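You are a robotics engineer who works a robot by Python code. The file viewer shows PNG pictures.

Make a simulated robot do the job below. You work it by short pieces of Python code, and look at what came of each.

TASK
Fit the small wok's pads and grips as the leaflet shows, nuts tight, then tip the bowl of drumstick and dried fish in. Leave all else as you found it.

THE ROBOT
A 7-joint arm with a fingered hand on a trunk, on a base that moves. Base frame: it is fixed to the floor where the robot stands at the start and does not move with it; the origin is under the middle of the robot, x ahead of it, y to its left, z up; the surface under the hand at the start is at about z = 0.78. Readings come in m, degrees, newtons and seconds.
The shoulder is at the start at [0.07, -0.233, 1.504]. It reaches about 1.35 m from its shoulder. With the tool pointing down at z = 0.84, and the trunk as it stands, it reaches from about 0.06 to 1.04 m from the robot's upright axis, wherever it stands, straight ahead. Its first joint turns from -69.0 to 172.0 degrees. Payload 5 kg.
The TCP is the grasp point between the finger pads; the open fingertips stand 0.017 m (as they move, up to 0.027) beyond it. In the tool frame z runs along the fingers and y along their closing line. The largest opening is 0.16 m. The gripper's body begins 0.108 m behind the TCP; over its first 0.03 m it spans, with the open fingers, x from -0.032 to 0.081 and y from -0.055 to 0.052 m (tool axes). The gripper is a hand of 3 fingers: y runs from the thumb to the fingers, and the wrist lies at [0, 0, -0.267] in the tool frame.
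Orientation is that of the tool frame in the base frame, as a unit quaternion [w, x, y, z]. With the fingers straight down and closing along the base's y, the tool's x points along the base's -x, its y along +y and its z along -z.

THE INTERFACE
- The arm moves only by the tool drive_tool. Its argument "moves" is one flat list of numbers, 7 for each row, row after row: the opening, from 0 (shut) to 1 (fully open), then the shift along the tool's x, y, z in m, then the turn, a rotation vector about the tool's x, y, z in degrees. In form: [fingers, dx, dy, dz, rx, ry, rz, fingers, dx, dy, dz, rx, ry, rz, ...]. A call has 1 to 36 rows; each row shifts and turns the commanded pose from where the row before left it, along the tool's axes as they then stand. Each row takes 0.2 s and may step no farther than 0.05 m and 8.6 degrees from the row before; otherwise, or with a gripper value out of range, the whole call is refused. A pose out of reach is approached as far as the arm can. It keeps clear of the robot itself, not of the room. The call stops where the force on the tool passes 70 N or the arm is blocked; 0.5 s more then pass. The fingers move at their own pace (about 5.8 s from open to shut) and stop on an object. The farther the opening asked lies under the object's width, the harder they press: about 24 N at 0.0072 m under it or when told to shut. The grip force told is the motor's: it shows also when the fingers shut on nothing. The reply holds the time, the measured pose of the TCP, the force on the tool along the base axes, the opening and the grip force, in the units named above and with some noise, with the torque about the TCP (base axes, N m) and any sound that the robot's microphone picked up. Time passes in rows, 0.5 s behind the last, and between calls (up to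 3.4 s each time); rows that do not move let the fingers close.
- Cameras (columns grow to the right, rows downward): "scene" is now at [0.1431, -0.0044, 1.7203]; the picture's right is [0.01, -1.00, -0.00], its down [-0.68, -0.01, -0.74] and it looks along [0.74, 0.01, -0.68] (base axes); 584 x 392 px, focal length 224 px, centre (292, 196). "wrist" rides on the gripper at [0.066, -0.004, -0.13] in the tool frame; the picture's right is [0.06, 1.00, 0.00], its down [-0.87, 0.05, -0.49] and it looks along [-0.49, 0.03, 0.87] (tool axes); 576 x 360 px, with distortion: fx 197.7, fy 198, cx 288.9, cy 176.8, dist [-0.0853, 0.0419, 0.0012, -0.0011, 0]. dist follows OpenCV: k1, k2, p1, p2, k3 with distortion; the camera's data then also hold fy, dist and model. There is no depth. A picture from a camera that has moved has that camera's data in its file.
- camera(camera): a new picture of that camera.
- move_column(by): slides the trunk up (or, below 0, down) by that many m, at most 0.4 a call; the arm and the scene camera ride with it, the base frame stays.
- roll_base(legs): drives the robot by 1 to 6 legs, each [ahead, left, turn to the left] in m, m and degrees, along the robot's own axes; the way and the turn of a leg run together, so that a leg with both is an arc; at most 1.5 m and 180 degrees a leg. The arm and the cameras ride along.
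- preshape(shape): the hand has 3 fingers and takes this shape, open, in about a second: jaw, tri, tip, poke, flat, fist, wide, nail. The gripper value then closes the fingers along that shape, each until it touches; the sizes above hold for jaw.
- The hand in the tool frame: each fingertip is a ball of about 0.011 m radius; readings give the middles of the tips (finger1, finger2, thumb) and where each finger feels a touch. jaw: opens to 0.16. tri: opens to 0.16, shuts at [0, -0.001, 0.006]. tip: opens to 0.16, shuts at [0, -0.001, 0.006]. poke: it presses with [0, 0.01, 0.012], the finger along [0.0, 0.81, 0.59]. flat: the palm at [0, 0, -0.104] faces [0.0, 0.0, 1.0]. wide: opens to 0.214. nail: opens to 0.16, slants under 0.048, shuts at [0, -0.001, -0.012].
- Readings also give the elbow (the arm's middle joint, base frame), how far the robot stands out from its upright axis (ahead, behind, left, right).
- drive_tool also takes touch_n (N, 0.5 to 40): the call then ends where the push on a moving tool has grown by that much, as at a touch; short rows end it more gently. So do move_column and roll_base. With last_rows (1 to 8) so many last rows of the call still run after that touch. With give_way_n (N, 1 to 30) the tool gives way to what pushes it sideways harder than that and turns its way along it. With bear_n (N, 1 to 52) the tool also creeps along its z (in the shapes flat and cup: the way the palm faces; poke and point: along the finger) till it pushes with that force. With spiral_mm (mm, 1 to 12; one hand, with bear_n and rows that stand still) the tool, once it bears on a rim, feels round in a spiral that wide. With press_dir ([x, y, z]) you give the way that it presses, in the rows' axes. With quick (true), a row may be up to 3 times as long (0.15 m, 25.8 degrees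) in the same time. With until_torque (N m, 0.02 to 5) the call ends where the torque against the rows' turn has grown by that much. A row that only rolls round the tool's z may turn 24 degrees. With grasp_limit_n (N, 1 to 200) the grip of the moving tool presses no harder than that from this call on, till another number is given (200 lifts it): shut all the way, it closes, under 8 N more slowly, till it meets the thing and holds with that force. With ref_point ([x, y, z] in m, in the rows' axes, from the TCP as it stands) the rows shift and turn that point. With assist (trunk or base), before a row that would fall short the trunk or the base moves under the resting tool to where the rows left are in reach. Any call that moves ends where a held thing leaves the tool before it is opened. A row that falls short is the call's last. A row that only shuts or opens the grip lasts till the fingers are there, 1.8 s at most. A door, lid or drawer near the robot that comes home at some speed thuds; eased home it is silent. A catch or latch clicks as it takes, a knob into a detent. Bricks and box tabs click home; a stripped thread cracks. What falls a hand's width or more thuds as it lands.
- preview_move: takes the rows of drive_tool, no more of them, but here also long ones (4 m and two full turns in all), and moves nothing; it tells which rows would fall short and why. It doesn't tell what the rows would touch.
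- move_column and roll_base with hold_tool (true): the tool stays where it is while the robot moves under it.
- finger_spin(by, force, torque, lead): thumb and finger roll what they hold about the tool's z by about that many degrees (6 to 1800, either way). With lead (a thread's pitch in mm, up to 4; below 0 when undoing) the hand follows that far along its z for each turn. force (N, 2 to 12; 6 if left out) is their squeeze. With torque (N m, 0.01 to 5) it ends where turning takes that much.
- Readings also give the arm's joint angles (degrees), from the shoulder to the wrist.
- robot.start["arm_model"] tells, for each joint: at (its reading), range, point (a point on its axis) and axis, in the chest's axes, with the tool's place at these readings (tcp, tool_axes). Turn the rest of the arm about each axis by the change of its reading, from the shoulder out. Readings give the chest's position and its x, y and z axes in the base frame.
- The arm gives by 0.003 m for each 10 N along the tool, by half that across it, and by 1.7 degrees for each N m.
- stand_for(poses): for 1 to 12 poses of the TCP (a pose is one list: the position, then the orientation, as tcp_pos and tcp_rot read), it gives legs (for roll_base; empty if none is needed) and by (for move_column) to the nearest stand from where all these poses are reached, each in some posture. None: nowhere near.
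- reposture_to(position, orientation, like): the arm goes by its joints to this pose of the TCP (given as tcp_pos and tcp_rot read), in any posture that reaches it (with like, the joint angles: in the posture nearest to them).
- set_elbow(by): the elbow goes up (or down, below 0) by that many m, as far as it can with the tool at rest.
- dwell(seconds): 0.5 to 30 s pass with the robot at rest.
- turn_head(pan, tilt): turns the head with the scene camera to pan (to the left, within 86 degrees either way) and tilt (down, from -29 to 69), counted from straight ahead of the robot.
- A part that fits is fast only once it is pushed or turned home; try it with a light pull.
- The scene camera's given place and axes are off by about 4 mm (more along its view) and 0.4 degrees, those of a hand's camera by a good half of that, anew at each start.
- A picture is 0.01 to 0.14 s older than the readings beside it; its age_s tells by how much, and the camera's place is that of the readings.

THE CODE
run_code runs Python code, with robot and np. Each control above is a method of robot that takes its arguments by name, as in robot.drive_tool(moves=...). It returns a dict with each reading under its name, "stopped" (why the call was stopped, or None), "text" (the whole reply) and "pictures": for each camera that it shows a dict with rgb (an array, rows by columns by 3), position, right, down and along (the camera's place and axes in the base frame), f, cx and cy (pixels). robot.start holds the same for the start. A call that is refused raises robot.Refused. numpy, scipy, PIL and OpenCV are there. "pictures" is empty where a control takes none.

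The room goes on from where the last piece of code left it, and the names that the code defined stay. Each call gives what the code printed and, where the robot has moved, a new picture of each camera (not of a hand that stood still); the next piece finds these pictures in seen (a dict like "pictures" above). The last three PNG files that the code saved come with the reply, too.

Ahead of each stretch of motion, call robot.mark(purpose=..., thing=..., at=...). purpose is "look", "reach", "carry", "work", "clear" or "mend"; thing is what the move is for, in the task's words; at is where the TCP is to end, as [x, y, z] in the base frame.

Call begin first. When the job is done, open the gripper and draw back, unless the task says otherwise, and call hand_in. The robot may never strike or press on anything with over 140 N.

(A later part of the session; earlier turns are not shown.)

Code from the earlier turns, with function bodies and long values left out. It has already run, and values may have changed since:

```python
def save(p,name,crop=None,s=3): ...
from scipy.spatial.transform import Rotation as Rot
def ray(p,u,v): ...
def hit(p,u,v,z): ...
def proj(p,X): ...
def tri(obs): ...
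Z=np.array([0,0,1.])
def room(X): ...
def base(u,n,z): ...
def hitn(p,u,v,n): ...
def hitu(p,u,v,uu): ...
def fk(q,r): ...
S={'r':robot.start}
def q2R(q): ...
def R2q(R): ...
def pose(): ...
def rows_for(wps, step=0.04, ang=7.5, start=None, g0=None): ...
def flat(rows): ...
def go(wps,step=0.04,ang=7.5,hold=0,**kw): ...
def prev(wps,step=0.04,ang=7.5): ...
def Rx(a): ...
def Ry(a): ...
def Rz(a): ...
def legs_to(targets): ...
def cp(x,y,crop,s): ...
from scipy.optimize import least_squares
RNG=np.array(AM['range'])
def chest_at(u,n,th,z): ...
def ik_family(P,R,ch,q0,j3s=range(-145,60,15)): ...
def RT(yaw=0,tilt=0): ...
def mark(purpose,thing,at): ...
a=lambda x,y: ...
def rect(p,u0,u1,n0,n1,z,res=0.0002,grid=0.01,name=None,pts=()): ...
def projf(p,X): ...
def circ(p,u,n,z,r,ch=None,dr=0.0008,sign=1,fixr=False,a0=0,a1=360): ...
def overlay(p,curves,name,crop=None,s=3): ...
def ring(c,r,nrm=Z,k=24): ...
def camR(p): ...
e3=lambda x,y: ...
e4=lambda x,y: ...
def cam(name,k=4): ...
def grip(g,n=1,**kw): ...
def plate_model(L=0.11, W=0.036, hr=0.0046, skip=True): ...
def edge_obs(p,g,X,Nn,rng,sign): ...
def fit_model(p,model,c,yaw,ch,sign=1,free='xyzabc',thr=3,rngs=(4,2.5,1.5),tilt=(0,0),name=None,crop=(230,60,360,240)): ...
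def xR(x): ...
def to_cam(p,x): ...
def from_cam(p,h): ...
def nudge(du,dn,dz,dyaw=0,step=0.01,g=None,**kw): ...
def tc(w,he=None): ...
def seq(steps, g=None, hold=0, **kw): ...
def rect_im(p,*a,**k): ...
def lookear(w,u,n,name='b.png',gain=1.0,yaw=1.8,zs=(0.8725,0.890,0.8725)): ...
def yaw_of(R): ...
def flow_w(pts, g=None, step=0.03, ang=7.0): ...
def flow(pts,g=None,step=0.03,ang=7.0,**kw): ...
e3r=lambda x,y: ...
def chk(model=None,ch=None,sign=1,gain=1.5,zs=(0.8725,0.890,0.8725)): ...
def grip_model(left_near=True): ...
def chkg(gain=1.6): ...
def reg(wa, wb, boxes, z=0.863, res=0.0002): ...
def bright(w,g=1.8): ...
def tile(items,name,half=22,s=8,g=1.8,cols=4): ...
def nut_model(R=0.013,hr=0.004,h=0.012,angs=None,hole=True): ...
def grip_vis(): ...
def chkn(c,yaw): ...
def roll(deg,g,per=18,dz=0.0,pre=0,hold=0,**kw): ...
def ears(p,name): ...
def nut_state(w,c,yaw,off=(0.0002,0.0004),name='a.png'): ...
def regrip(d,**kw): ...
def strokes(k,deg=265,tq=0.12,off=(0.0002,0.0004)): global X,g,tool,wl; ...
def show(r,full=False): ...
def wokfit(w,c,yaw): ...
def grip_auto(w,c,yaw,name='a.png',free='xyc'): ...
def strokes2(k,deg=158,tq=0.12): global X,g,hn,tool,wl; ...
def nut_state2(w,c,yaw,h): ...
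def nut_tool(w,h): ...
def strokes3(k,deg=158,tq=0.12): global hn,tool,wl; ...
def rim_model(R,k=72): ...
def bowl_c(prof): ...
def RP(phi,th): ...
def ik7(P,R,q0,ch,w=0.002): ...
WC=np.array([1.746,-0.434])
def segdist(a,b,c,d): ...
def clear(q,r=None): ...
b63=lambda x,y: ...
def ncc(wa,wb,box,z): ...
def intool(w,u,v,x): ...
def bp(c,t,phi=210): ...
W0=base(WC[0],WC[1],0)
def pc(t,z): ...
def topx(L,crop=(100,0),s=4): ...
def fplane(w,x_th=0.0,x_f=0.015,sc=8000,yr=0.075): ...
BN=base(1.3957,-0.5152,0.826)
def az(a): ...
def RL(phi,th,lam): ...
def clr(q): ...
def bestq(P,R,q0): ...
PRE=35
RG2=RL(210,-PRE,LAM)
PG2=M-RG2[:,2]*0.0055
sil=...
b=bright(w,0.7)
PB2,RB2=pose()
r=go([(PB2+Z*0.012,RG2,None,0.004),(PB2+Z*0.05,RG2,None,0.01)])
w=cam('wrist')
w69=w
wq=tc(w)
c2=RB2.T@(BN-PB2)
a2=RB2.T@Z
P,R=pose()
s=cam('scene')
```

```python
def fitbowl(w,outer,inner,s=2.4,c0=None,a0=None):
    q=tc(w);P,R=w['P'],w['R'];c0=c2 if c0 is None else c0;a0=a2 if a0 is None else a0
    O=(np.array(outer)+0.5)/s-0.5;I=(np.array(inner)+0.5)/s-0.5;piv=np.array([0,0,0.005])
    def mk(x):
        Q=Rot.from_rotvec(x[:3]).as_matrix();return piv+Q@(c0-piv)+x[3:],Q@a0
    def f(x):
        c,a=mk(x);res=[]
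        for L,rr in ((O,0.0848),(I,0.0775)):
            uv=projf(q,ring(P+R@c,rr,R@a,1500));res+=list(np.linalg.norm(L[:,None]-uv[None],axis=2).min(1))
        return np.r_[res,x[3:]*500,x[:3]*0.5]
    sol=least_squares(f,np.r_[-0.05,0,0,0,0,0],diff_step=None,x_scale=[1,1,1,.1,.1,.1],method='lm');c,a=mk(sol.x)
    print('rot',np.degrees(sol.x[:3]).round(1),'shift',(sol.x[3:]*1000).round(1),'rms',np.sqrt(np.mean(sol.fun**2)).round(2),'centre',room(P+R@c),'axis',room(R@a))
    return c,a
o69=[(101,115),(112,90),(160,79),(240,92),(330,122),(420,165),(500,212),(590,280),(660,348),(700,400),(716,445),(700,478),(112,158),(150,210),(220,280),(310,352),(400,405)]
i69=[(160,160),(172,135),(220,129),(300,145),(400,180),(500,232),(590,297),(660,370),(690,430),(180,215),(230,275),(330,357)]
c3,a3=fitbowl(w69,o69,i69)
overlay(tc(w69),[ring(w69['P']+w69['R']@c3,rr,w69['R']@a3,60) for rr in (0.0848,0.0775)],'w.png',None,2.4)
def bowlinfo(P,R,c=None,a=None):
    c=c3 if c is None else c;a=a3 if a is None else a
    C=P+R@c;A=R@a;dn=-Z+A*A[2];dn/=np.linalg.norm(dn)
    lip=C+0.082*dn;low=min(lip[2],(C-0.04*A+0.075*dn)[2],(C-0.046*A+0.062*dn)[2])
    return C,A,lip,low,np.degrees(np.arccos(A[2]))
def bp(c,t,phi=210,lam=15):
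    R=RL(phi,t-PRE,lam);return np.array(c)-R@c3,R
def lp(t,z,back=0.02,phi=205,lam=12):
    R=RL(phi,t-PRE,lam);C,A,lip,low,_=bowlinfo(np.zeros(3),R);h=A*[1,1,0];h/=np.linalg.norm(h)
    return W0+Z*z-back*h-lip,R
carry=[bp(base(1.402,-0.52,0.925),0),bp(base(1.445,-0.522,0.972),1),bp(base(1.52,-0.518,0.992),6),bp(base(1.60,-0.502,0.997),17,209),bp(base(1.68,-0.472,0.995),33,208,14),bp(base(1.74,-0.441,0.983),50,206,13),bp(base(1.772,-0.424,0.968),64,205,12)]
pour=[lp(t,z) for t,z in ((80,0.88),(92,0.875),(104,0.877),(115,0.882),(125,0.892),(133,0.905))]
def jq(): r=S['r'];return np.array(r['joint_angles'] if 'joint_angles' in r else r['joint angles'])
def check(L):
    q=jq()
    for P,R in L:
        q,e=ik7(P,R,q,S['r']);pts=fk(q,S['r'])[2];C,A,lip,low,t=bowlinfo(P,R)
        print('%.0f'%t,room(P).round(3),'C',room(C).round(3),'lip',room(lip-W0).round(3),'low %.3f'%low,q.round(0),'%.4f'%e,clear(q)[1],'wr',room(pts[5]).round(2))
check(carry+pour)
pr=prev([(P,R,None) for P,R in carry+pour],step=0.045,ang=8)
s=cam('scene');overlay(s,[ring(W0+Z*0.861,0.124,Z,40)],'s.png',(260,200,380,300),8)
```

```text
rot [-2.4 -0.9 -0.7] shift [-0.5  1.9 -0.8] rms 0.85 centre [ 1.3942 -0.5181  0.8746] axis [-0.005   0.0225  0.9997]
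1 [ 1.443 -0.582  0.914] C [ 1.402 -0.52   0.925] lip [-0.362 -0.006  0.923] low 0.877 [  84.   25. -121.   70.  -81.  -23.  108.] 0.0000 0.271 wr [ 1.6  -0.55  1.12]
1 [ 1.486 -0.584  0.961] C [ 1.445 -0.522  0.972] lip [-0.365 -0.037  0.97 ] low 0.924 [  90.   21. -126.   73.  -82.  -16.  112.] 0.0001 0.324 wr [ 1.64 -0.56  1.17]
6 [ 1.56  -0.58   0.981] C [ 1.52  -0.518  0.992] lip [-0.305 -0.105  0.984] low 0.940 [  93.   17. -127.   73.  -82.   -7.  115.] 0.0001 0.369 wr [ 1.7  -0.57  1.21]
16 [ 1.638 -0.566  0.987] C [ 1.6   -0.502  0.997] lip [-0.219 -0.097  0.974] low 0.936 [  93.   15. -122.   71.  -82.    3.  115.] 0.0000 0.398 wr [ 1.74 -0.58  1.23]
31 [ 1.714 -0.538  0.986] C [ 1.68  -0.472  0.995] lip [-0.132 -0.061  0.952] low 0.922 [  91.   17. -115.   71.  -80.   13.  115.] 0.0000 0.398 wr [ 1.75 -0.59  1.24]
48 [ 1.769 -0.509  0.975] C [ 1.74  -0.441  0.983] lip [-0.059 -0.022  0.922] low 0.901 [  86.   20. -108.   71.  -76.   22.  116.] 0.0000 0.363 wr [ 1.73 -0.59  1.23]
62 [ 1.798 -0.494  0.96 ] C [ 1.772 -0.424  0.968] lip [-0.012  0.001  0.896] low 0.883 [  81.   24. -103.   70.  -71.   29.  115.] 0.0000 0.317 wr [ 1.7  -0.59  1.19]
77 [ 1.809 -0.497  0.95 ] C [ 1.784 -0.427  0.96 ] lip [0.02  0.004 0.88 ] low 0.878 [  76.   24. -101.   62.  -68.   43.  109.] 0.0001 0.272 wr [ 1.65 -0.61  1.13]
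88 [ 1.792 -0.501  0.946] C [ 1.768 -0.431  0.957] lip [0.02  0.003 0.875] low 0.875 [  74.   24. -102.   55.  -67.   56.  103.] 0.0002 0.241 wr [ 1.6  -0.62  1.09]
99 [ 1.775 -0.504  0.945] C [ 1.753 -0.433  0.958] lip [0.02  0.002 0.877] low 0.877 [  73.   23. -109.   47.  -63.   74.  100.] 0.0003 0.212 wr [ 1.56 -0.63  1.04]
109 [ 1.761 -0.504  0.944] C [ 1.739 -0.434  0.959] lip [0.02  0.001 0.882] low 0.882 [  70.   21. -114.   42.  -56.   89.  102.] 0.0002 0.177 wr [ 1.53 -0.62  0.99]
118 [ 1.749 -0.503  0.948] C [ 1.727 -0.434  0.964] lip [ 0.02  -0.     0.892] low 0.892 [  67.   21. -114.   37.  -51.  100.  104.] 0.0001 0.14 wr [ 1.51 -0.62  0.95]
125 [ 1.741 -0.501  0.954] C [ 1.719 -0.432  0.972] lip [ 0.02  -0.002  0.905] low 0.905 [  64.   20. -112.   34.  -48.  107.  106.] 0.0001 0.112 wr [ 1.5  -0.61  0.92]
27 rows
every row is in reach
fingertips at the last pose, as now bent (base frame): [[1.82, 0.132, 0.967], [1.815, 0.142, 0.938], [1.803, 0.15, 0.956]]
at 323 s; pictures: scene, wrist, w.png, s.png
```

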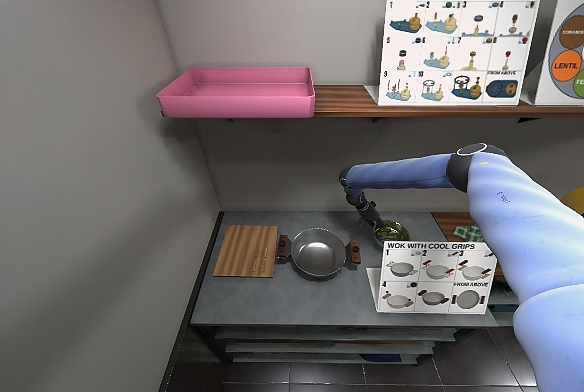

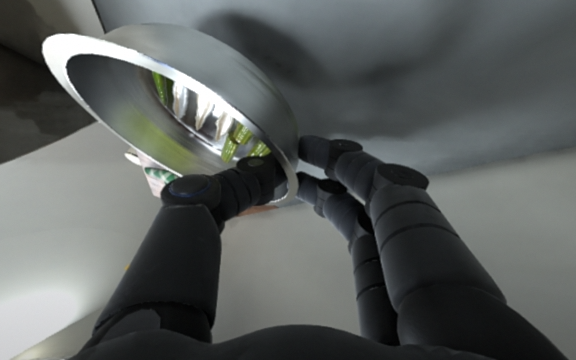

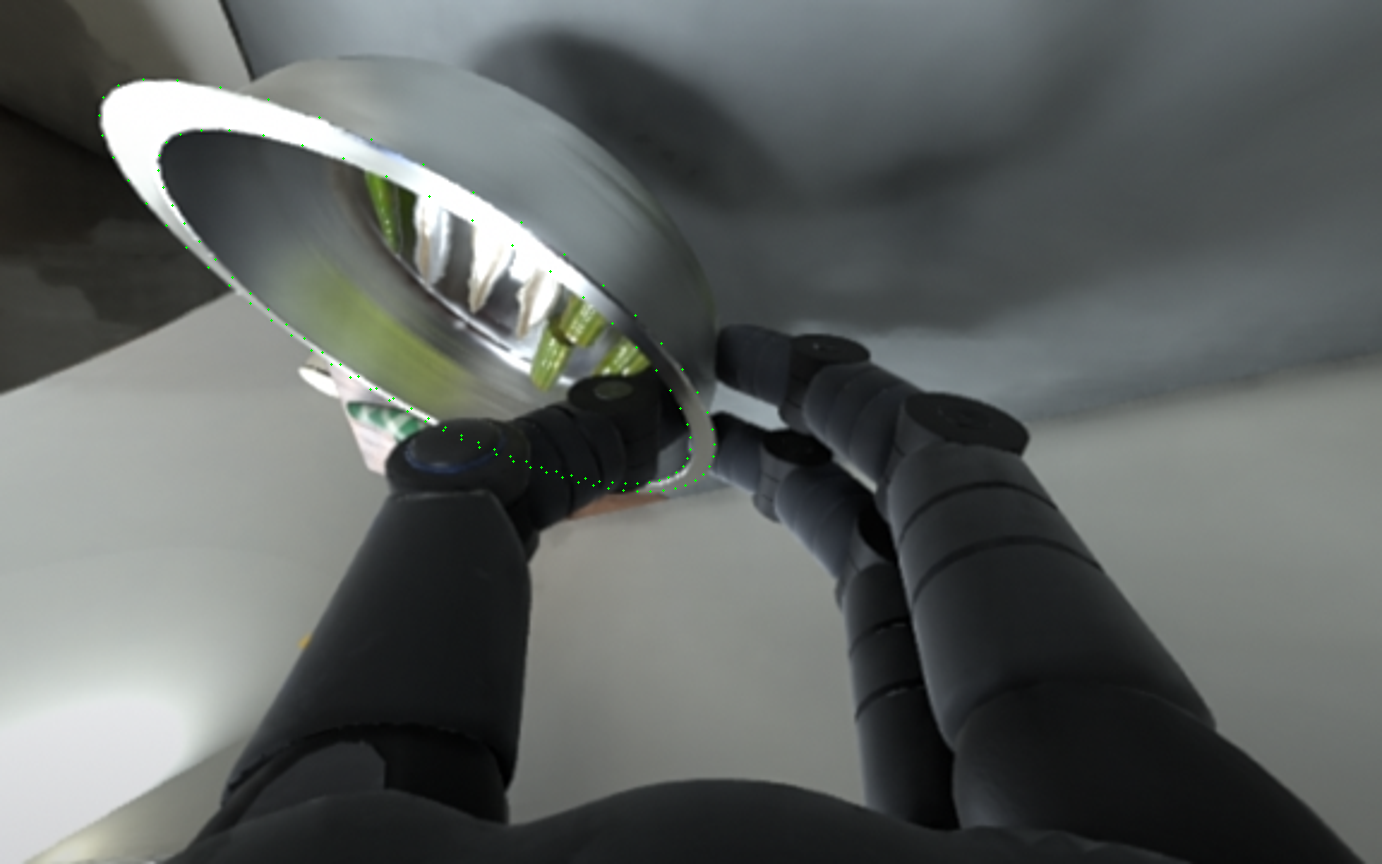

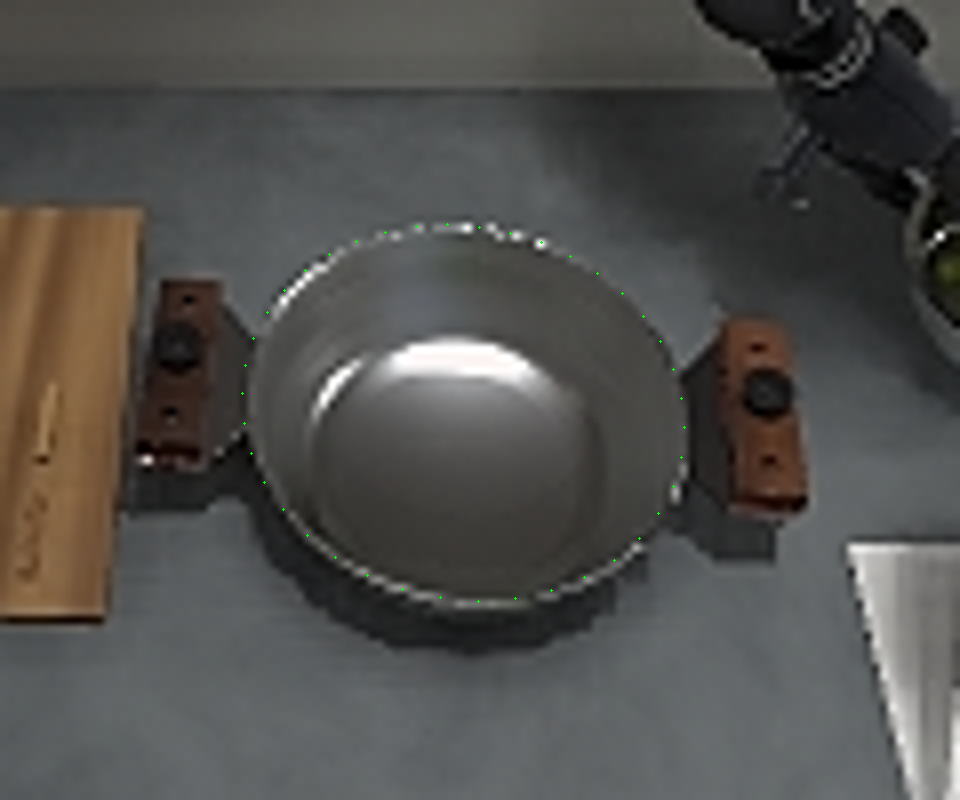

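```python
mark('carry','bowl of drumstick and dried fish',carry[-1][0])
st=[0.016,0.022,0.028,0.028,0.026,0.02,0.012]
r=go([(P,R,None,k) for (P,R),k in zip(carry,st)],ang=4.5)
print(r['fingertips'],clear(jq()))
w=cam('wrist');w70=w
overlay(tc(w),[ring(w['P']+w['R']@c3,rr,w['R']@a3,60) for rr in (0.0848,0.0775)],'w.png',None,2.4)
s=cam('scene');save(s,'s.png',(260,180,380,300),7)
```

```text
t: 326.7 | force: [0.7, -0.2, -1.3] | wrist_torque: [-0.03, -0.06, -0.03] | width: 0.0007 | gripper_force: 23.9 | touch: [[0.0146, 0.0039, 0.0061], [-0.0147, 0.001, 0.0057], [-0.0007, -0.0019, 0.002]] | joint angles: [96.1, 12.9, -129.3, 74.6, -77.0, 8.5, 118.9] | the forearm leant on something, up to 74 N | hardest press of base, trunk or arm so far: 73 N | stops so far: 1 | stopped in row 15: the arm was blocked (forearm on something outside); the commanded pose is now the measured one | room [ 1.6399 -0.5539  0.98  ] yaw -61.6 elbow [ 1.52 -0.32  1.55]
[[0.0144, 0.0119, 0.0056], [-0.0148, 0.0079, 0.0052], [-0.0002, -0.011, 0.0051]] [0.495, 0.407, 0.362, 0.242]
at 327 s; hardest press of base, trunk or arm so far: 73 N; pictures: scene, wrist, w.png, s.png
```

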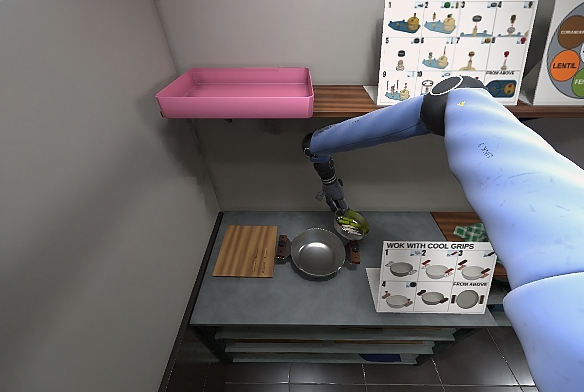

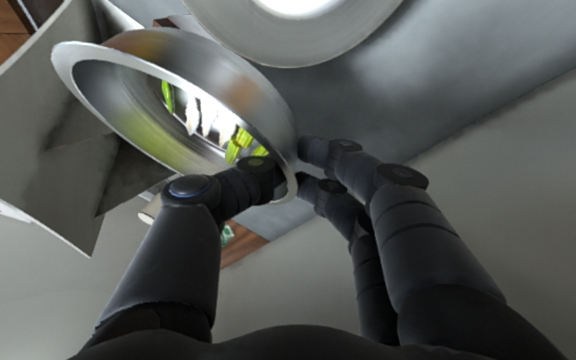

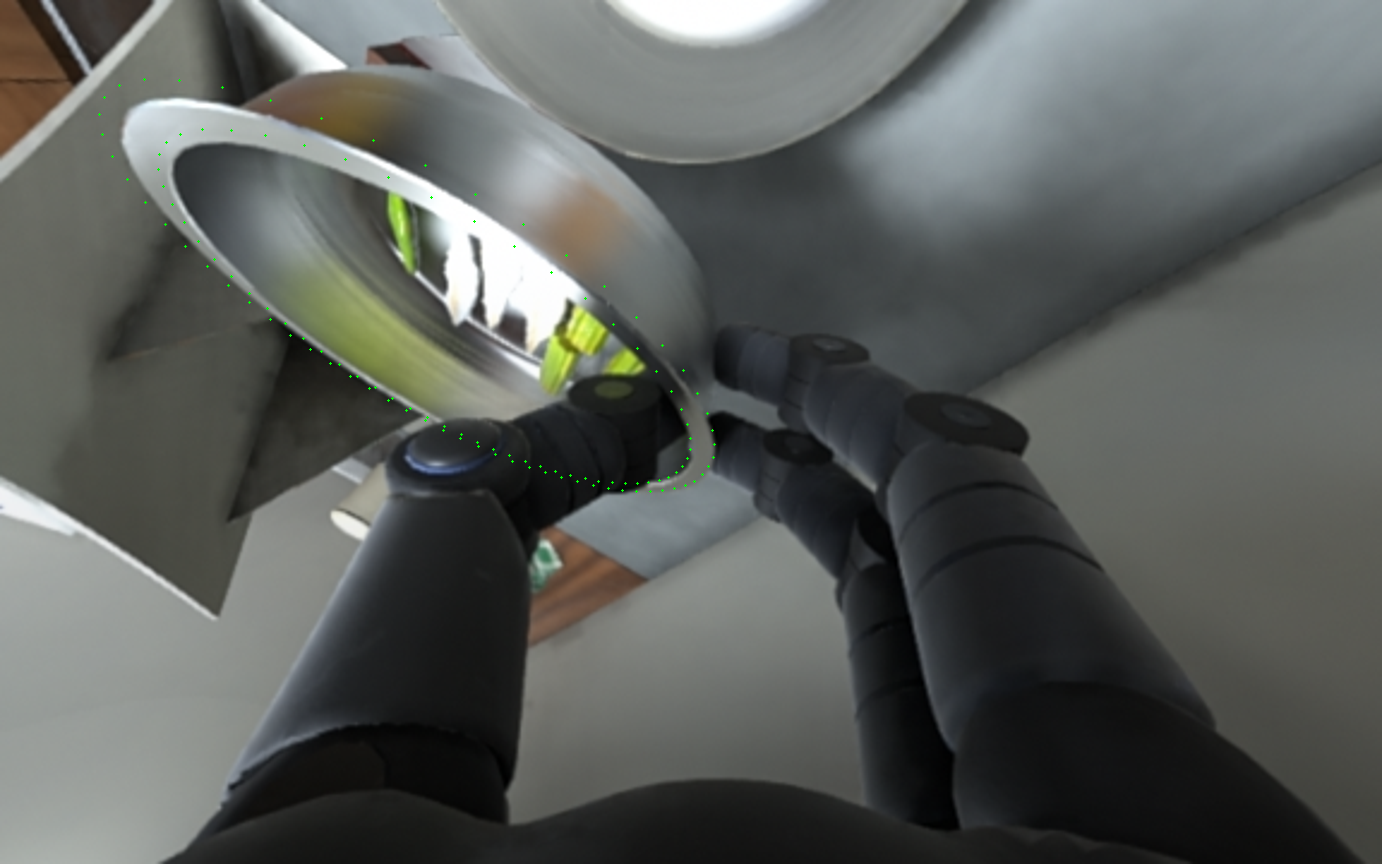

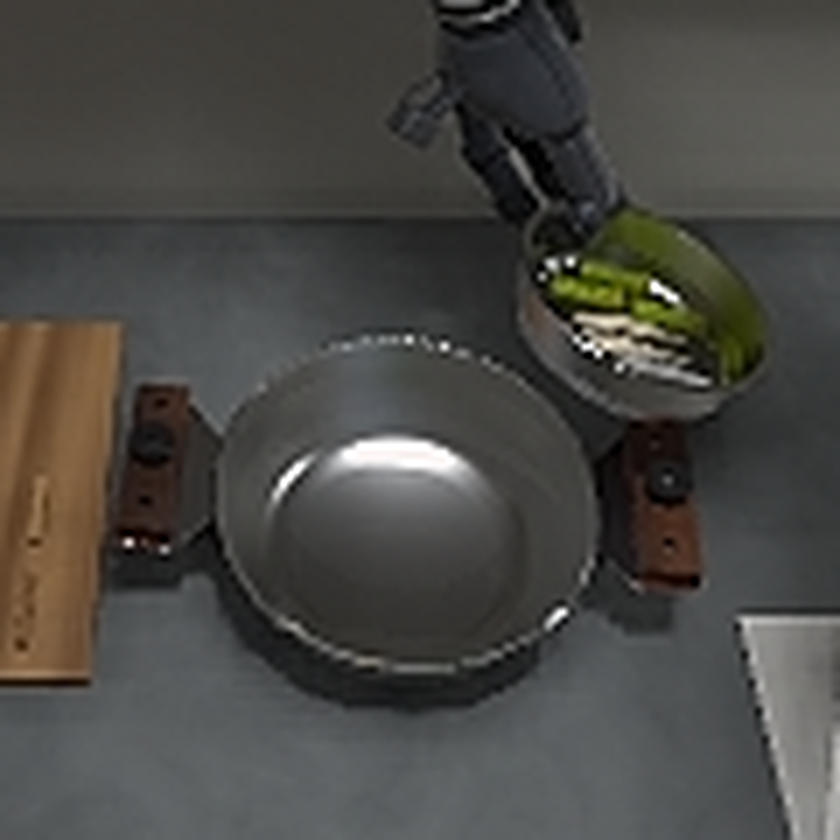

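```python
print(S['r']['text'])
q=jq();P_,R_,pts=fk(q,S['r'])
for i,p in enumerate(pts): print(i,room(p).round(3))
SE=(base(0.8,-0.52,1.43),base(2.25,-0.52,1.43));BK=(base(1.79,-0.458,1.45),base(2.2,-0.458,1.45))
def shelf(q,r=None):
    P,R,pts=fk(q,r or S['r']);return [round(float(min(segdist(pts[3],pts[4],*L),segdist(pts[4],pts[5],*L))),3) for L in (SE,BK)]
print(shelf(q),room(P_))
for k in np.linspace(0,1,11):
    p=pts[3]+k*(pts[4]-pts[3]);x=room(p);print(round(k,1),x.round(3),round(float(np.hypot(x[1]+0.52,x[2]-1.43)),3))
s=cam('scene');s71=s
overlay(s,[np.linspace(*SE,60),np.linspace(pts[3],pts[4],20),np.linspace(pts[4],pts[5],10)],'s.png',(140,0,584,260),3)
```

```text
t: 326.7
tcp_pos: [1.73, 0.0555, 0.98]
tcp_rot: [-0.06, 0.884, 0.424, -0.189]
force: [0.7, -0.2, -1.3]
wrist_torque: [-0.03, -0.06, -0.03]
width: 0.0007
gripper_force: 23.9
shape: wide
fingertips: [[0.0144, 0.0119, 0.0056], [-0.0148, 0.0079, 0.0052], [-0.0002, -0.011, 0.0051]]
touch: [[0.0146, 0.0039, 0.0061], [-0.0147, 0.001, 0.0057], [-0.0007, -0.0019, 0.002]]
joint angles: [96.1, 12.9, -129.3, 74.6, -77.0, 8.5, 118.9]
elbow: [1.5396, 0.2308, 1.546]
joints allow a turn about the tool's z of: [50.0, -290.0]
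the forearm leant on something, up to 74 N
trunk travel left (down, up): [-0.896, 0.044]
robot x, y, heading: [1.629, 0.9256, -69.9]
stands out: [0.938, 0.28, 0.28, 0.437]
chest position: [1.6288, 0.917, 1.5087]
chest axes: [[0.3488, -0.9372, -0.005], [0.9372, 0.3488, 0.0042], [-0.0022, -0.0061, 1.0]]
head pan, tilt: [0.8, 42.2]
hardest press of base, trunk or arm so far: 73 N
stops so far: 1
stopped in row 15: the arm was blocked (forearm on something outside); the commanded pose is now the measured one
0 [1.706 0.226 1.509]
1 [1.618 0.226 1.509]
2 [1.581 0.063 1.526]
3 [ 1.521 -0.327  1.544]
4 [ 1.788 -0.567  1.316]
5 [ 1.746 -0.572  1.232]
6 [ 1.725 -0.568  1.181]
[0.051, 0.111] [ 1.6434 -0.5512  0.9864]
0.0 [ 1.521 -0.327  1.544] 0.224
0.1 [ 1.547 -0.351  1.521] 0.192
0.2 [ 1.574 -0.375  1.498] 0.161
0.3 [ 1.601 -0.399  1.476] 0.13
0.4 [ 1.628 -0.423  1.453] 0.1
0.5 [ 1.654 -0.447  1.43 ] 0.073
0.6 [ 1.681 -0.471  1.407] 0.054
0.7 [ 1.708 -0.495  1.384] 0.052
0.8 [ 1.735 -0.519  1.362] 0.068
0.9 [ 1.761 -0.543  1.339] 0.094
1.0 [ 1.788 -0.567  1.316] 0.123
at 327 s; hardest press of base, trunk or arm so far: 73 N; pictures: s.png
```

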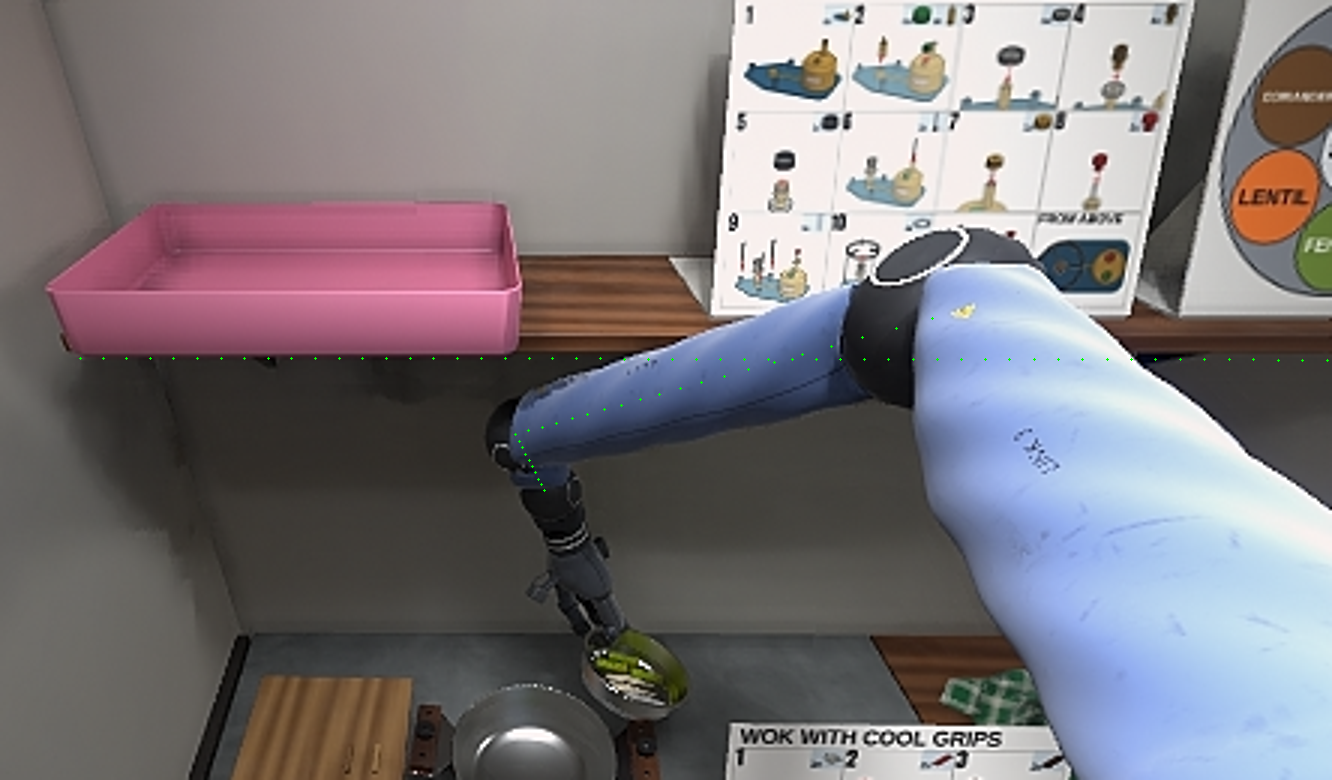

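```python
o70=[(122,138),(133,108),(180,98),(250,110),(330,137),(420,178),(500,222),(590,292),(660,356),(698,405),(714,450),(698,480),(135,178),(175,230),(240,293),(320,356),(400,405)]
i70=[(173,178),(185,150),(230,143),(300,156),(400,195),(500,243),(590,307),(660,378),(690,435),(195,228),(245,283),(340,360)]
c4,a4=fitbowl(w70,o70,i70)
overlay(tc(w70),[ring(w70['P']+w70['R']@c4,rr,w70['R']@a4,60) for rr in (0.0848,0.0775)],'w.png',None,2.4)
def ikz(P,R,q0,ez):
    def f(q):
        Pq,Rq,pts=fk(q,S['r']);return np.r_[(Pq-P)*10,Rot.from_matrix(R.T@Rq).as_rotvec()*2,(pts[3][2]-ez)*0.3]
    s=least_squares(f,np.clip(q0,RNG[:,0]+0.6,RNG[:,1]-0.6),bounds=(RNG[:,0]+0.5,RNG[:,1]-0.5),x_scale=30,max_nfev=60);return s.x,np.abs(s.fun[:6]).max()
q=jq();Pf,Rf,_=fk(q,S['r'])
for ez in (1.54,1.52,1.50,1.48,1.46,1.43):
    q,e=ikz(Pf,Rf,q,ez);print(ez,q.round(0),'%.3f'%e,shelf(q),room(fk(q,S['r'])[2][3]).round(3))
c3o,a3o=c3,a3;c3,a3=c4,a4
def ikc(P,R,q0,m5=8):
    lo=RNG[:,0]+2.;hi=RNG[:,1]-2.;lo[4]=RNG[4,0]+m5
    def f(q):
        Pq,Rq,_=fk(q,S['r']);return np.r_[(Pq-P)*10,Rot.from_matrix(R.T@Rq).as_rotvec()*2,np.radians(q-q0)*0.02]
    s=least_squares(f,np.clip(q0,lo+.1,hi-.1),bounds=(lo,hi),x_scale=30,max_nfev=50);return s.x,np.abs(s.fun[:6]).max()
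def check(L,q=None):
    q=jq() if q is None else q;ez=fk(q,S['r'])[2][3][2]
    for P,R in L:
        q,e=ikc(P,R,q);pts=fk(q,S['r'])[2];C,A,lip,low,t=bowlinfo(P,R);qh,_=ikz(P,R,q,pts[3][2]+0.04)
        print('%.0f'%t,room(P).round(3),'C',room(C).round(3),'lip',room(lip-W0).round(3),'low %.3f'%low,q.round(0),'%.3f'%e,'leaf',clear(q)[1],'shelf',shelf(q),shelf(qh)[0],'ez %.2f'%pts[3][2],'wr',room(pts[5]).round(2))
print(room(bowlinfo(*pose())[0]),bowlinfo(*pose())[3:])
carry2=[bp(base(1.625,-0.472,0.982),22,206,8),bp(base(1.68,-0.45,0.978),35,203,5),bp(base(1.735,-0.435,0.972),50,202,6),bp(base(1.772,-0.43,0.965),64,203,8)]
pour=[lp(t,z,lam=10) for t,z in ((80,0.88),(92,0.875),(104,0.877),(115,0.882),(125,0.892),(133,0.905))]
check(carry2+pour)
```

```text
rot [-4.  -1.  -2.3] shift [-0.4  1.7 -0.7] rms 0.79 centre [ 1.6007 -0.4902  0.9895] axis [-0.2768 -0.1097  0.9546]
1.54 [  96.   13. -128.   74.  -78.    8.  119.] 0.000 [0.051, 0.113] [ 1.518 -0.326  1.54 ]
1.52 [  93.   15. -123.   73.  -82.    4.  117.] 0.000 [0.054, 0.121] [ 1.505 -0.325  1.52 ]
1.5 [  92.   16. -120.   73.  -83.    2.  116.] 0.000 [0.056, 0.126] [ 1.499 -0.324  1.509]
1.48 [  92.   16. -120.   73.  -83.    2.  116.] 0.000 [0.056, 0.126] [ 1.499 -0.324  1.509]
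1.46 [  92.   16. -120.   73.  -83.    2.  116.] 0.000 [0.056, 0.126] [ 1.499 -0.324  1.509]
1.43 [  92.   16. -120.   73.  -83.    2.  116.] 0.001 [0.056, 0.126] [ 1.499 -0.324  1.509]
[ 1.6007 -0.4902  0.9895] (np.float64(0.9270900822231501), np.float64(17.32439556682523))
23 [ 1.661 -0.538  0.983] C [ 1.625 -0.472  0.982] lip [-0.196 -0.04   0.95 ] low 0.915 [  96.   18. -126.   82.  -72.    5.  126.] 0.000 leaf 0.394 shelf [0.059, 0.123] 0.057 ez 1.55 wr [ 1.73 -0.54  1.24]
36 [ 1.71  -0.519  0.983] C [ 1.68  -0.45   0.978] lip [-0.132 -0.018  0.929] low 0.901 [  95.   23. -120.   84.  -67.   10.  128.] 0.000 leaf 0.384 shelf [0.06, 0.137] 0.058 ez 1.53 wr [ 1.72 -0.54  1.25]
50 [ 1.761 -0.506  0.975] C [ 1.735 -0.435  0.972] lip [-0.063 -0.006  0.909] low 0.889 [  90.   25. -115.   82.  -62.   19.  127.] 0.000 leaf 0.361 shelf [0.071, 0.17] 0.066 ez 1.50 wr [ 1.71 -0.56  1.23]
63 [ 1.797 -0.501  0.965] C [ 1.772 -0.43   0.965] lip [-0.011 -0.001  0.892] low 0.880 [  86.   26. -112.   76.  -58.   31.  123.] 0.000 leaf 0.328 shelf [0.094, 0.214] 0.085 ez 1.46 wr [ 1.69 -0.58  1.2 ]
78 [ 1.808 -0.499  0.956] C [ 1.783 -0.428  0.96 ] lip [0.02  0.003 0.88 ] low 0.878 [  81.   25. -110.   67.  -56.   47.  117.] 0.000 leaf 0.285 shelf [0.131, 0.274] 0.119 ez 1.41 wr [ 1.65 -0.61  1.14]
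89 [ 1.79  -0.502  0.951] C [ 1.767 -0.431  0.957] lip [0.02  0.003 0.875] low 0.875 [  77.   26. -110.   60.  -53.   59.  112.] 0.000 leaf 0.249 shelf [0.165, 0.329] 0.155 ez 1.38 wr [ 1.6  -0.62  1.09]
100 [ 1.773 -0.505  0.95 ] C [ 1.751 -0.433  0.958] lip [0.02  0.002 0.877] low 0.877 [  74.   25. -111.   53.  -50.   73.  110.] 0.000 leaf 0.212 shelf [0.2, 0.372] 0.206 ez 1.35 wr [ 1.55 -0.63  1.04]
110 [ 1.758 -0.506  0.949] C [ 1.737 -0.434  0.959] lip [0.02  0.001 0.882] low 0.882 [  70.   24. -112.   46.  -46.   86.  110.] 0.000 leaf 0.174 shelf [0.236, 0.402] 0.251 ez 1.32 wr [ 1.52 -0.62  0.99]
119 [ 1.746 -0.505  0.951] C [ 1.726 -0.434  0.963] lip [ 0.02  -0.     0.892] low 0.892 [  67.   23. -111.   41.  -42.   97.  112.] 0.000 leaf 0.137 shelf [0.272, 0.424] 0.262 ez 1.29 wr [ 1.5  -0.62  0.95]
126 [ 1.738 -0.503  0.957] C [ 1.717 -0.432  0.971] lip [ 0.02  -0.002  0.905] low 0.905 [  63.   22. -108.   37.  -40.  104.  113.] 0.000 leaf 0.108 shelf [0.3, 0.44] 0.288 ez 1.26 wr [ 1.5  -0.61  0.92]
at 327 s; hardest press of base, trunk or arm so far: 73 N; pictures: w.png
```

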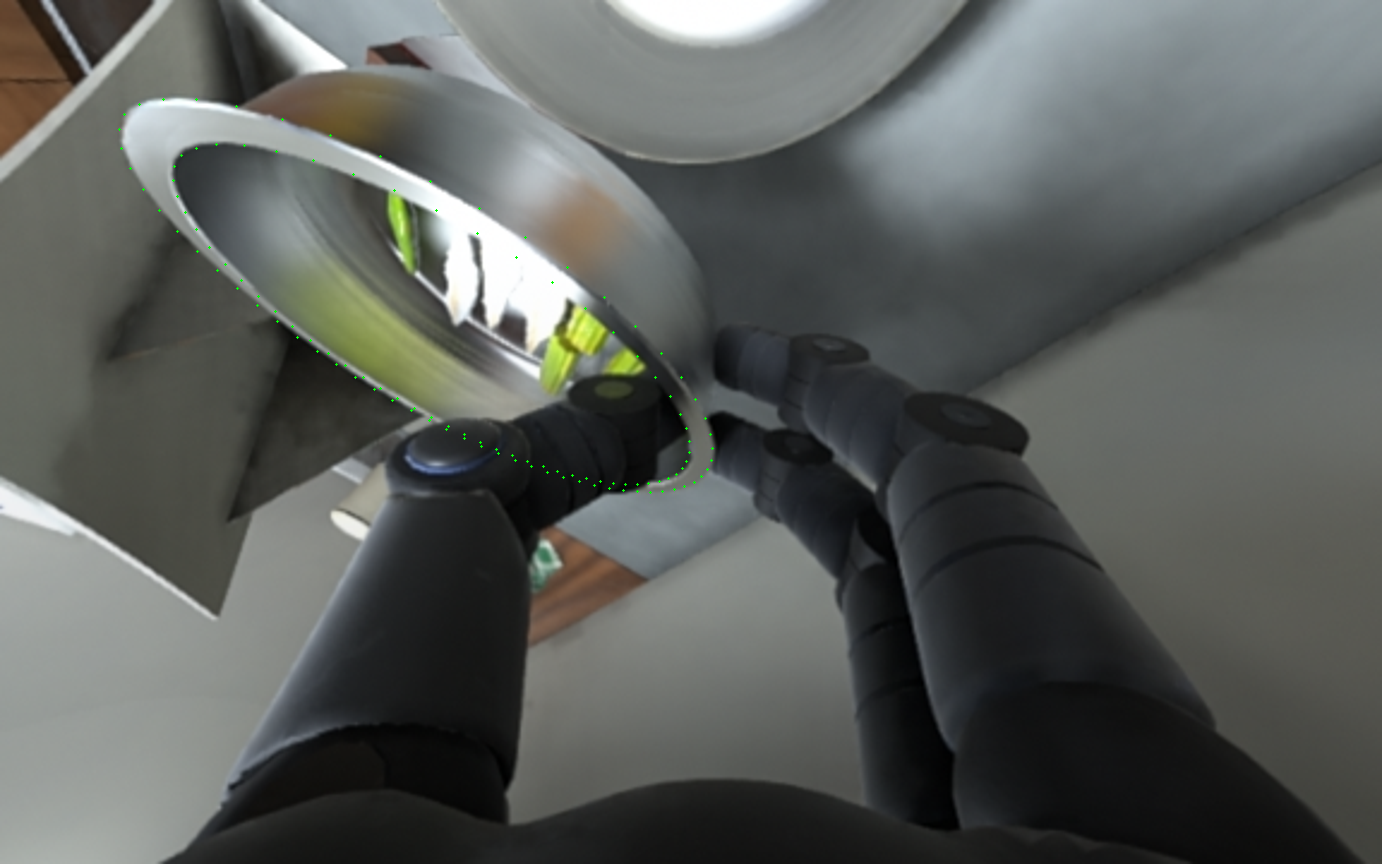

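```python
carry2=[bp(base(1.607,-0.472,0.982),17,208,9),bp(base(1.63,-0.445,0.978),21,207,1),bp(base(1.675,-0.422,0.975),33,205,-4),bp(base(1.728,-0.415,0.970),49,203,-4),bp(base(1.768,-0.42,0.964),64,203,2)]
pour=[lp(80,0.88,lam=7)]+[lp(t,z,lam=10) for t,z in ((92,0.875),(104,0.877),(115,0.882),(125,0.892),(133,0.905))]
check(carry2+pour)
# bowl against nut / grip / wok rim
def bowlpts(P,R):
    C=P+R@c3;A=R@a3
    return np.vstack([ring(C,0.085,A,48),ring(C-0.02*A,0.077,A,48),ring(C-0.038*A,0.075,A,48)]+[ring(C-0.046*A,rr,A,48) for rr in (0.066,0.05,0.03,0.01)])
ug=np.array([1.585-WC[0],-0.418-WC[1]]);ug/=np.linalg.norm(ug);vg=np.array([-ug[1],ug[0]])
OB=[ring(W0+Z*0.861,0.124,Z,120)]
for sg in (1,-1):
    cc=np.array(WC[:2])+sg*0.1607*ug
    OB+=[ring(base(*cc,0.896),0.011,Z,12),np.array([base(*(cc+a*ug+b*vg),0.88) for a in np.linspace(-0.018,0.018,5) for b in np.linspace(-0.065,0.065,14)])]
OB=np.vstack(OB)
def obdist(L,start=None):
    P0,R0=start or pose();out=[]
    for P1,R1 in L:
        rv=Rot.from_matrix(R0.T@R1).as_rotvec();m=9;ml=9
        for k in np.linspace(0,1,6):
            B=bowlpts(P0+k*(P1-P0),R0@Rot.from_rotvec(rv*k).as_matrix());m=min(m,np.linalg.norm(B[:,None]-OB[None],axis=2).min())
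            Br=np.array([room(b) for b in B]);ml=min(ml,np.hypot(np.maximum(Br[:,0]-1.53,0),np.maximum(-0.36-Br[:,1],0)).min())
        out.append((round(float(m),3),round(float(ml),3)));P0,R0=P1,R1
    return out
print(obdist(carry2+pour))
```

```text
18 [ 1.646 -0.536  0.981] C [ 1.607 -0.472  0.982] lip [-0.217 -0.04   0.956] low 0.919 [  97.   17. -128.   83.  -73.    2.  126.] 0.000 leaf 0.392 shelf [0.068, 0.117] 0.067 ez 1.55 wr [ 1.74 -0.53  1.23]
26 [ 1.667 -0.51   0.988] C [ 1.63  -0.445  0.978] lip [-0.188  0.004  0.942] low 0.909 [  98.   23. -125.   93.  -68.   -4.  132.] 0.000 leaf 0.38 shelf [0.087, 0.117] 0.088 ez 1.56 wr [ 1.73 -0.48  1.25]
39 [ 1.707 -0.488  0.992] C [ 1.675 -0.422  0.975] lip [-0.134  0.021  0.924] low 0.897 [  97.   29. -121.   98.  -61.   -2.  133.] 0.000 leaf 0.366 shelf [0.095, 0.129] 0.097 ez 1.55 wr [ 1.71 -0.47  1.26]
53 [ 1.755 -0.483  0.987] C [ 1.728 -0.415  0.97 ] lip [-0.068  0.02   0.905] low 0.886 [  92.   32. -116.   94.  -53.    9.  129.] 0.000 leaf 0.343 shelf [0.097, 0.166] 0.095 ez 1.51 wr [ 1.69 -0.49  1.24]
65 [ 1.793 -0.491  0.972] C [ 1.768 -0.42   0.964] lip [-0.013  0.011  0.89 ] low 0.879 [  87.   30. -113.   83.  -51.   26.  125.] 0.000 leaf 0.32 shelf [0.103, 0.216] 0.096 ez 1.47 wr [ 1.68 -0.55  1.2 ]
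79 [ 1.807 -0.499  0.96 ] C [ 1.782 -0.428  0.96 ] lip [0.02  0.003 0.88 ] low 0.879 [  83.   27. -113.   70.  -50.   46.  119.] 0.000 leaf 0.286 shelf [0.129, 0.277] 0.119 ez 1.43 wr [ 1.65 -0.6   1.15]
89 [ 1.79  -0.502  0.951] C [ 1.767 -0.431  0.957] lip [0.02  0.003 0.875] low 0.875 [  79.   26. -113.   62.  -48.   61.  116.] 0.000 leaf 0.25 shelf [0.162, 0.329] 0.153 ez 1.39 wr [ 1.6  -0.62  1.09]
100 [ 1.773 -0.505  0.95 ] C [ 1.751 -0.433  0.958] lip [0.02  0.002 0.877] low 0.877 [  75.   26. -113.   55.  -45.   74.  114.] 0.000 leaf 0.211 shelf [0.199, 0.375] 0.206 ez 1.36 wr [ 1.55 -0.63  1.04]
110 [ 1.758 -0.506  0.949] C [ 1.737 -0.434  0.959] lip [0.02  0.001 0.882] low 0.882 [  70.   25. -112.   48.  -41.   86.  114.] 0.000 leaf 0.171 shelf [0.239, 0.407] 0.251 ez 1.32 wr [ 1.52 -0.62  0.99]
119 [ 1.746 -0.505  0.951] C [ 1.726 -0.434  0.963] lip [ 0.02  -0.     0.892] low 0.892 [  66.   24. -110.   42.  -39.   96.  116.] 0.000 leaf 0.133 shelf [0.275, 0.431] 0.262 ez 1.28 wr [ 1.5  -0.62  0.95]
126 [ 1.738 -0.503  0.957] C [ 1.717 -0.432  0.971] lip [ 0.02  -0.002  0.905] low 0.905 [  63.   23. -107.   38.  -37.  103.  117.] 0.000 leaf 0.105 shelf [0.303, 0.447] 0.288 ez 1.26 wr [ 1.5  -0.61  0.92]
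[(0.028, 0.052), (0.012, 0.051), (0.012, 0.053), (0.028, 0.09), (0.062, 0.152), (0.058, 0.204), (0.058, 0.225), (0.061, 0.205), (0.07, 0.183), (0.075, 0.163), (0.08, 0.148)]
at 327 s; hardest press of base, trunk or arm so far: 73 N; pictures: none, as the robot has not moved
```

```python
carry2=[bp(base(1.607,-0.470,0.987),17,208,9),bp(base(1.632,-0.443,0.988),21,207,0),bp(base(1.678,-0.420,0.983),33,205,-4),bp(base(1.728,-0.415,0.972),49,203,-4),bp(base(1.768,-0.42,0.964),64,203,2)]
check(carry2);print(obdist(carry2))
wps=[(P,R,None,k) for (P,R),k in zip(carry2,[0.007,0.013,0.016,0.015,0.012])]
pr=prev(wps,ang=4)
if 'every row is in reach' in pr['text']:
    mark('carry','bowl of drumstick and dried fish',carry2[-1][0])
    r=go(wps,ang=4)
    print(r['fingertips'],clear(jq()),shelf(jq()))
    w=cam('wrist');w71=w
    overlay(tc(w),[ring(w['P']+w['R']@c3,rr,w['R']@a3,60) for rr in (0.0848,0.0775)],'w.png',None,2.4)
    s=cam('scene');save(s,'s.png',(260,180,380,300),7)
```

```text
18 [ 1.646 -0.534  0.986] C [ 1.607 -0.47   0.987] lip [-0.217 -0.038  0.961] low 0.924 [  97.   17. -128.   84.  -73.    2.  126.] 0.000 leaf 0.395 shelf [0.066, 0.114] 0.066 ez 1.56 wr [ 1.74 -0.53  1.24]
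27 [ 1.669 -0.508  0.999] C [ 1.632 -0.443  0.988] lip [-0.185  0.007  0.951] low 0.919 [  99.   23. -125.   95.  -68.   -5.  133.] 0.000 leaf 0.387 shelf [0.086, 0.109] 0.087 ez 1.57 wr [ 1.73 -0.48  1.26]
39 [ 1.71  -0.486  1.   ] C [ 1.678 -0.42   0.983] lip [-0.131  0.023  0.932] low 0.905 [  97.   29. -120.   98.  -61.   -2.  134.] 0.000 leaf 0.374 shelf [0.091, 0.121] 0.094 ez 1.55 wr [ 1.71 -0.47  1.27]
53 [ 1.755 -0.483  0.989] C [ 1.728 -0.415  0.972] lip [-0.068  0.02   0.907] low 0.888 [  93.   32. -116.   95.  -54.    9.  129.] 0.000 leaf 0.345 shelf [0.095, 0.164] 0.094 ez 1.51 wr [ 1.69 -0.49  1.25]
65 [ 1.793 -0.491  0.972] C [ 1.768 -0.42   0.964] lip [-0.013  0.011  0.89 ] low 0.879 [  87.   30. -113.   83.  -51.   26.  125.] 0.000 leaf 0.32 shelf [0.103, 0.216] 0.096 ez 1.47 wr [ 1.68 -0.55  1.2 ]
[(0.032, 0.051), (0.022, 0.05), (0.022, 0.054), (0.037, 0.092), (0.063, 0.152)]
20 rows
every row is in reach
fingertips at the last pose, as now bent (base frame): [[1.871, 0.168, 0.973], [1.849, 0.153, 0.96], [1.846, 0.175, 0.969]]
t: 331.2 | force: [0.2, -0.4, -1.7] | wrist_torque: [-0.06, -0.05, 0.02] | width: 0.0006 | gripper_force: 23.5 | touch: [[0.0147, 0.0033, 0.0057], [-0.0146, 0.0016, 0.0066], [-0.0008, -0.0015, 0.0023]] | joint angles: [87.5, 30.4, -112.0, 84.3, -51.9, 25.6, 125.1] | the forearm leant on something, up to 17 N | hardest press of base, trunk or arm so far: 73 N | stops so far: 1 | room [ 1.791  -0.4928  0.974 ] yaw -67.2 elbow [ 1.37 -0.27  1.47]
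[[0.0149, 0.0111, 0.0046], [-0.0155, 0.0089, 0.0066], [-0.0002, -0.011, 0.0051]] [0.428, 0.322, 0.296, 0.272] [0.1, 0.211]
at 331 s; hardest press of base, trunk or arm so far: 73 N; pictures: scene, wrist, w.png, s.png
```

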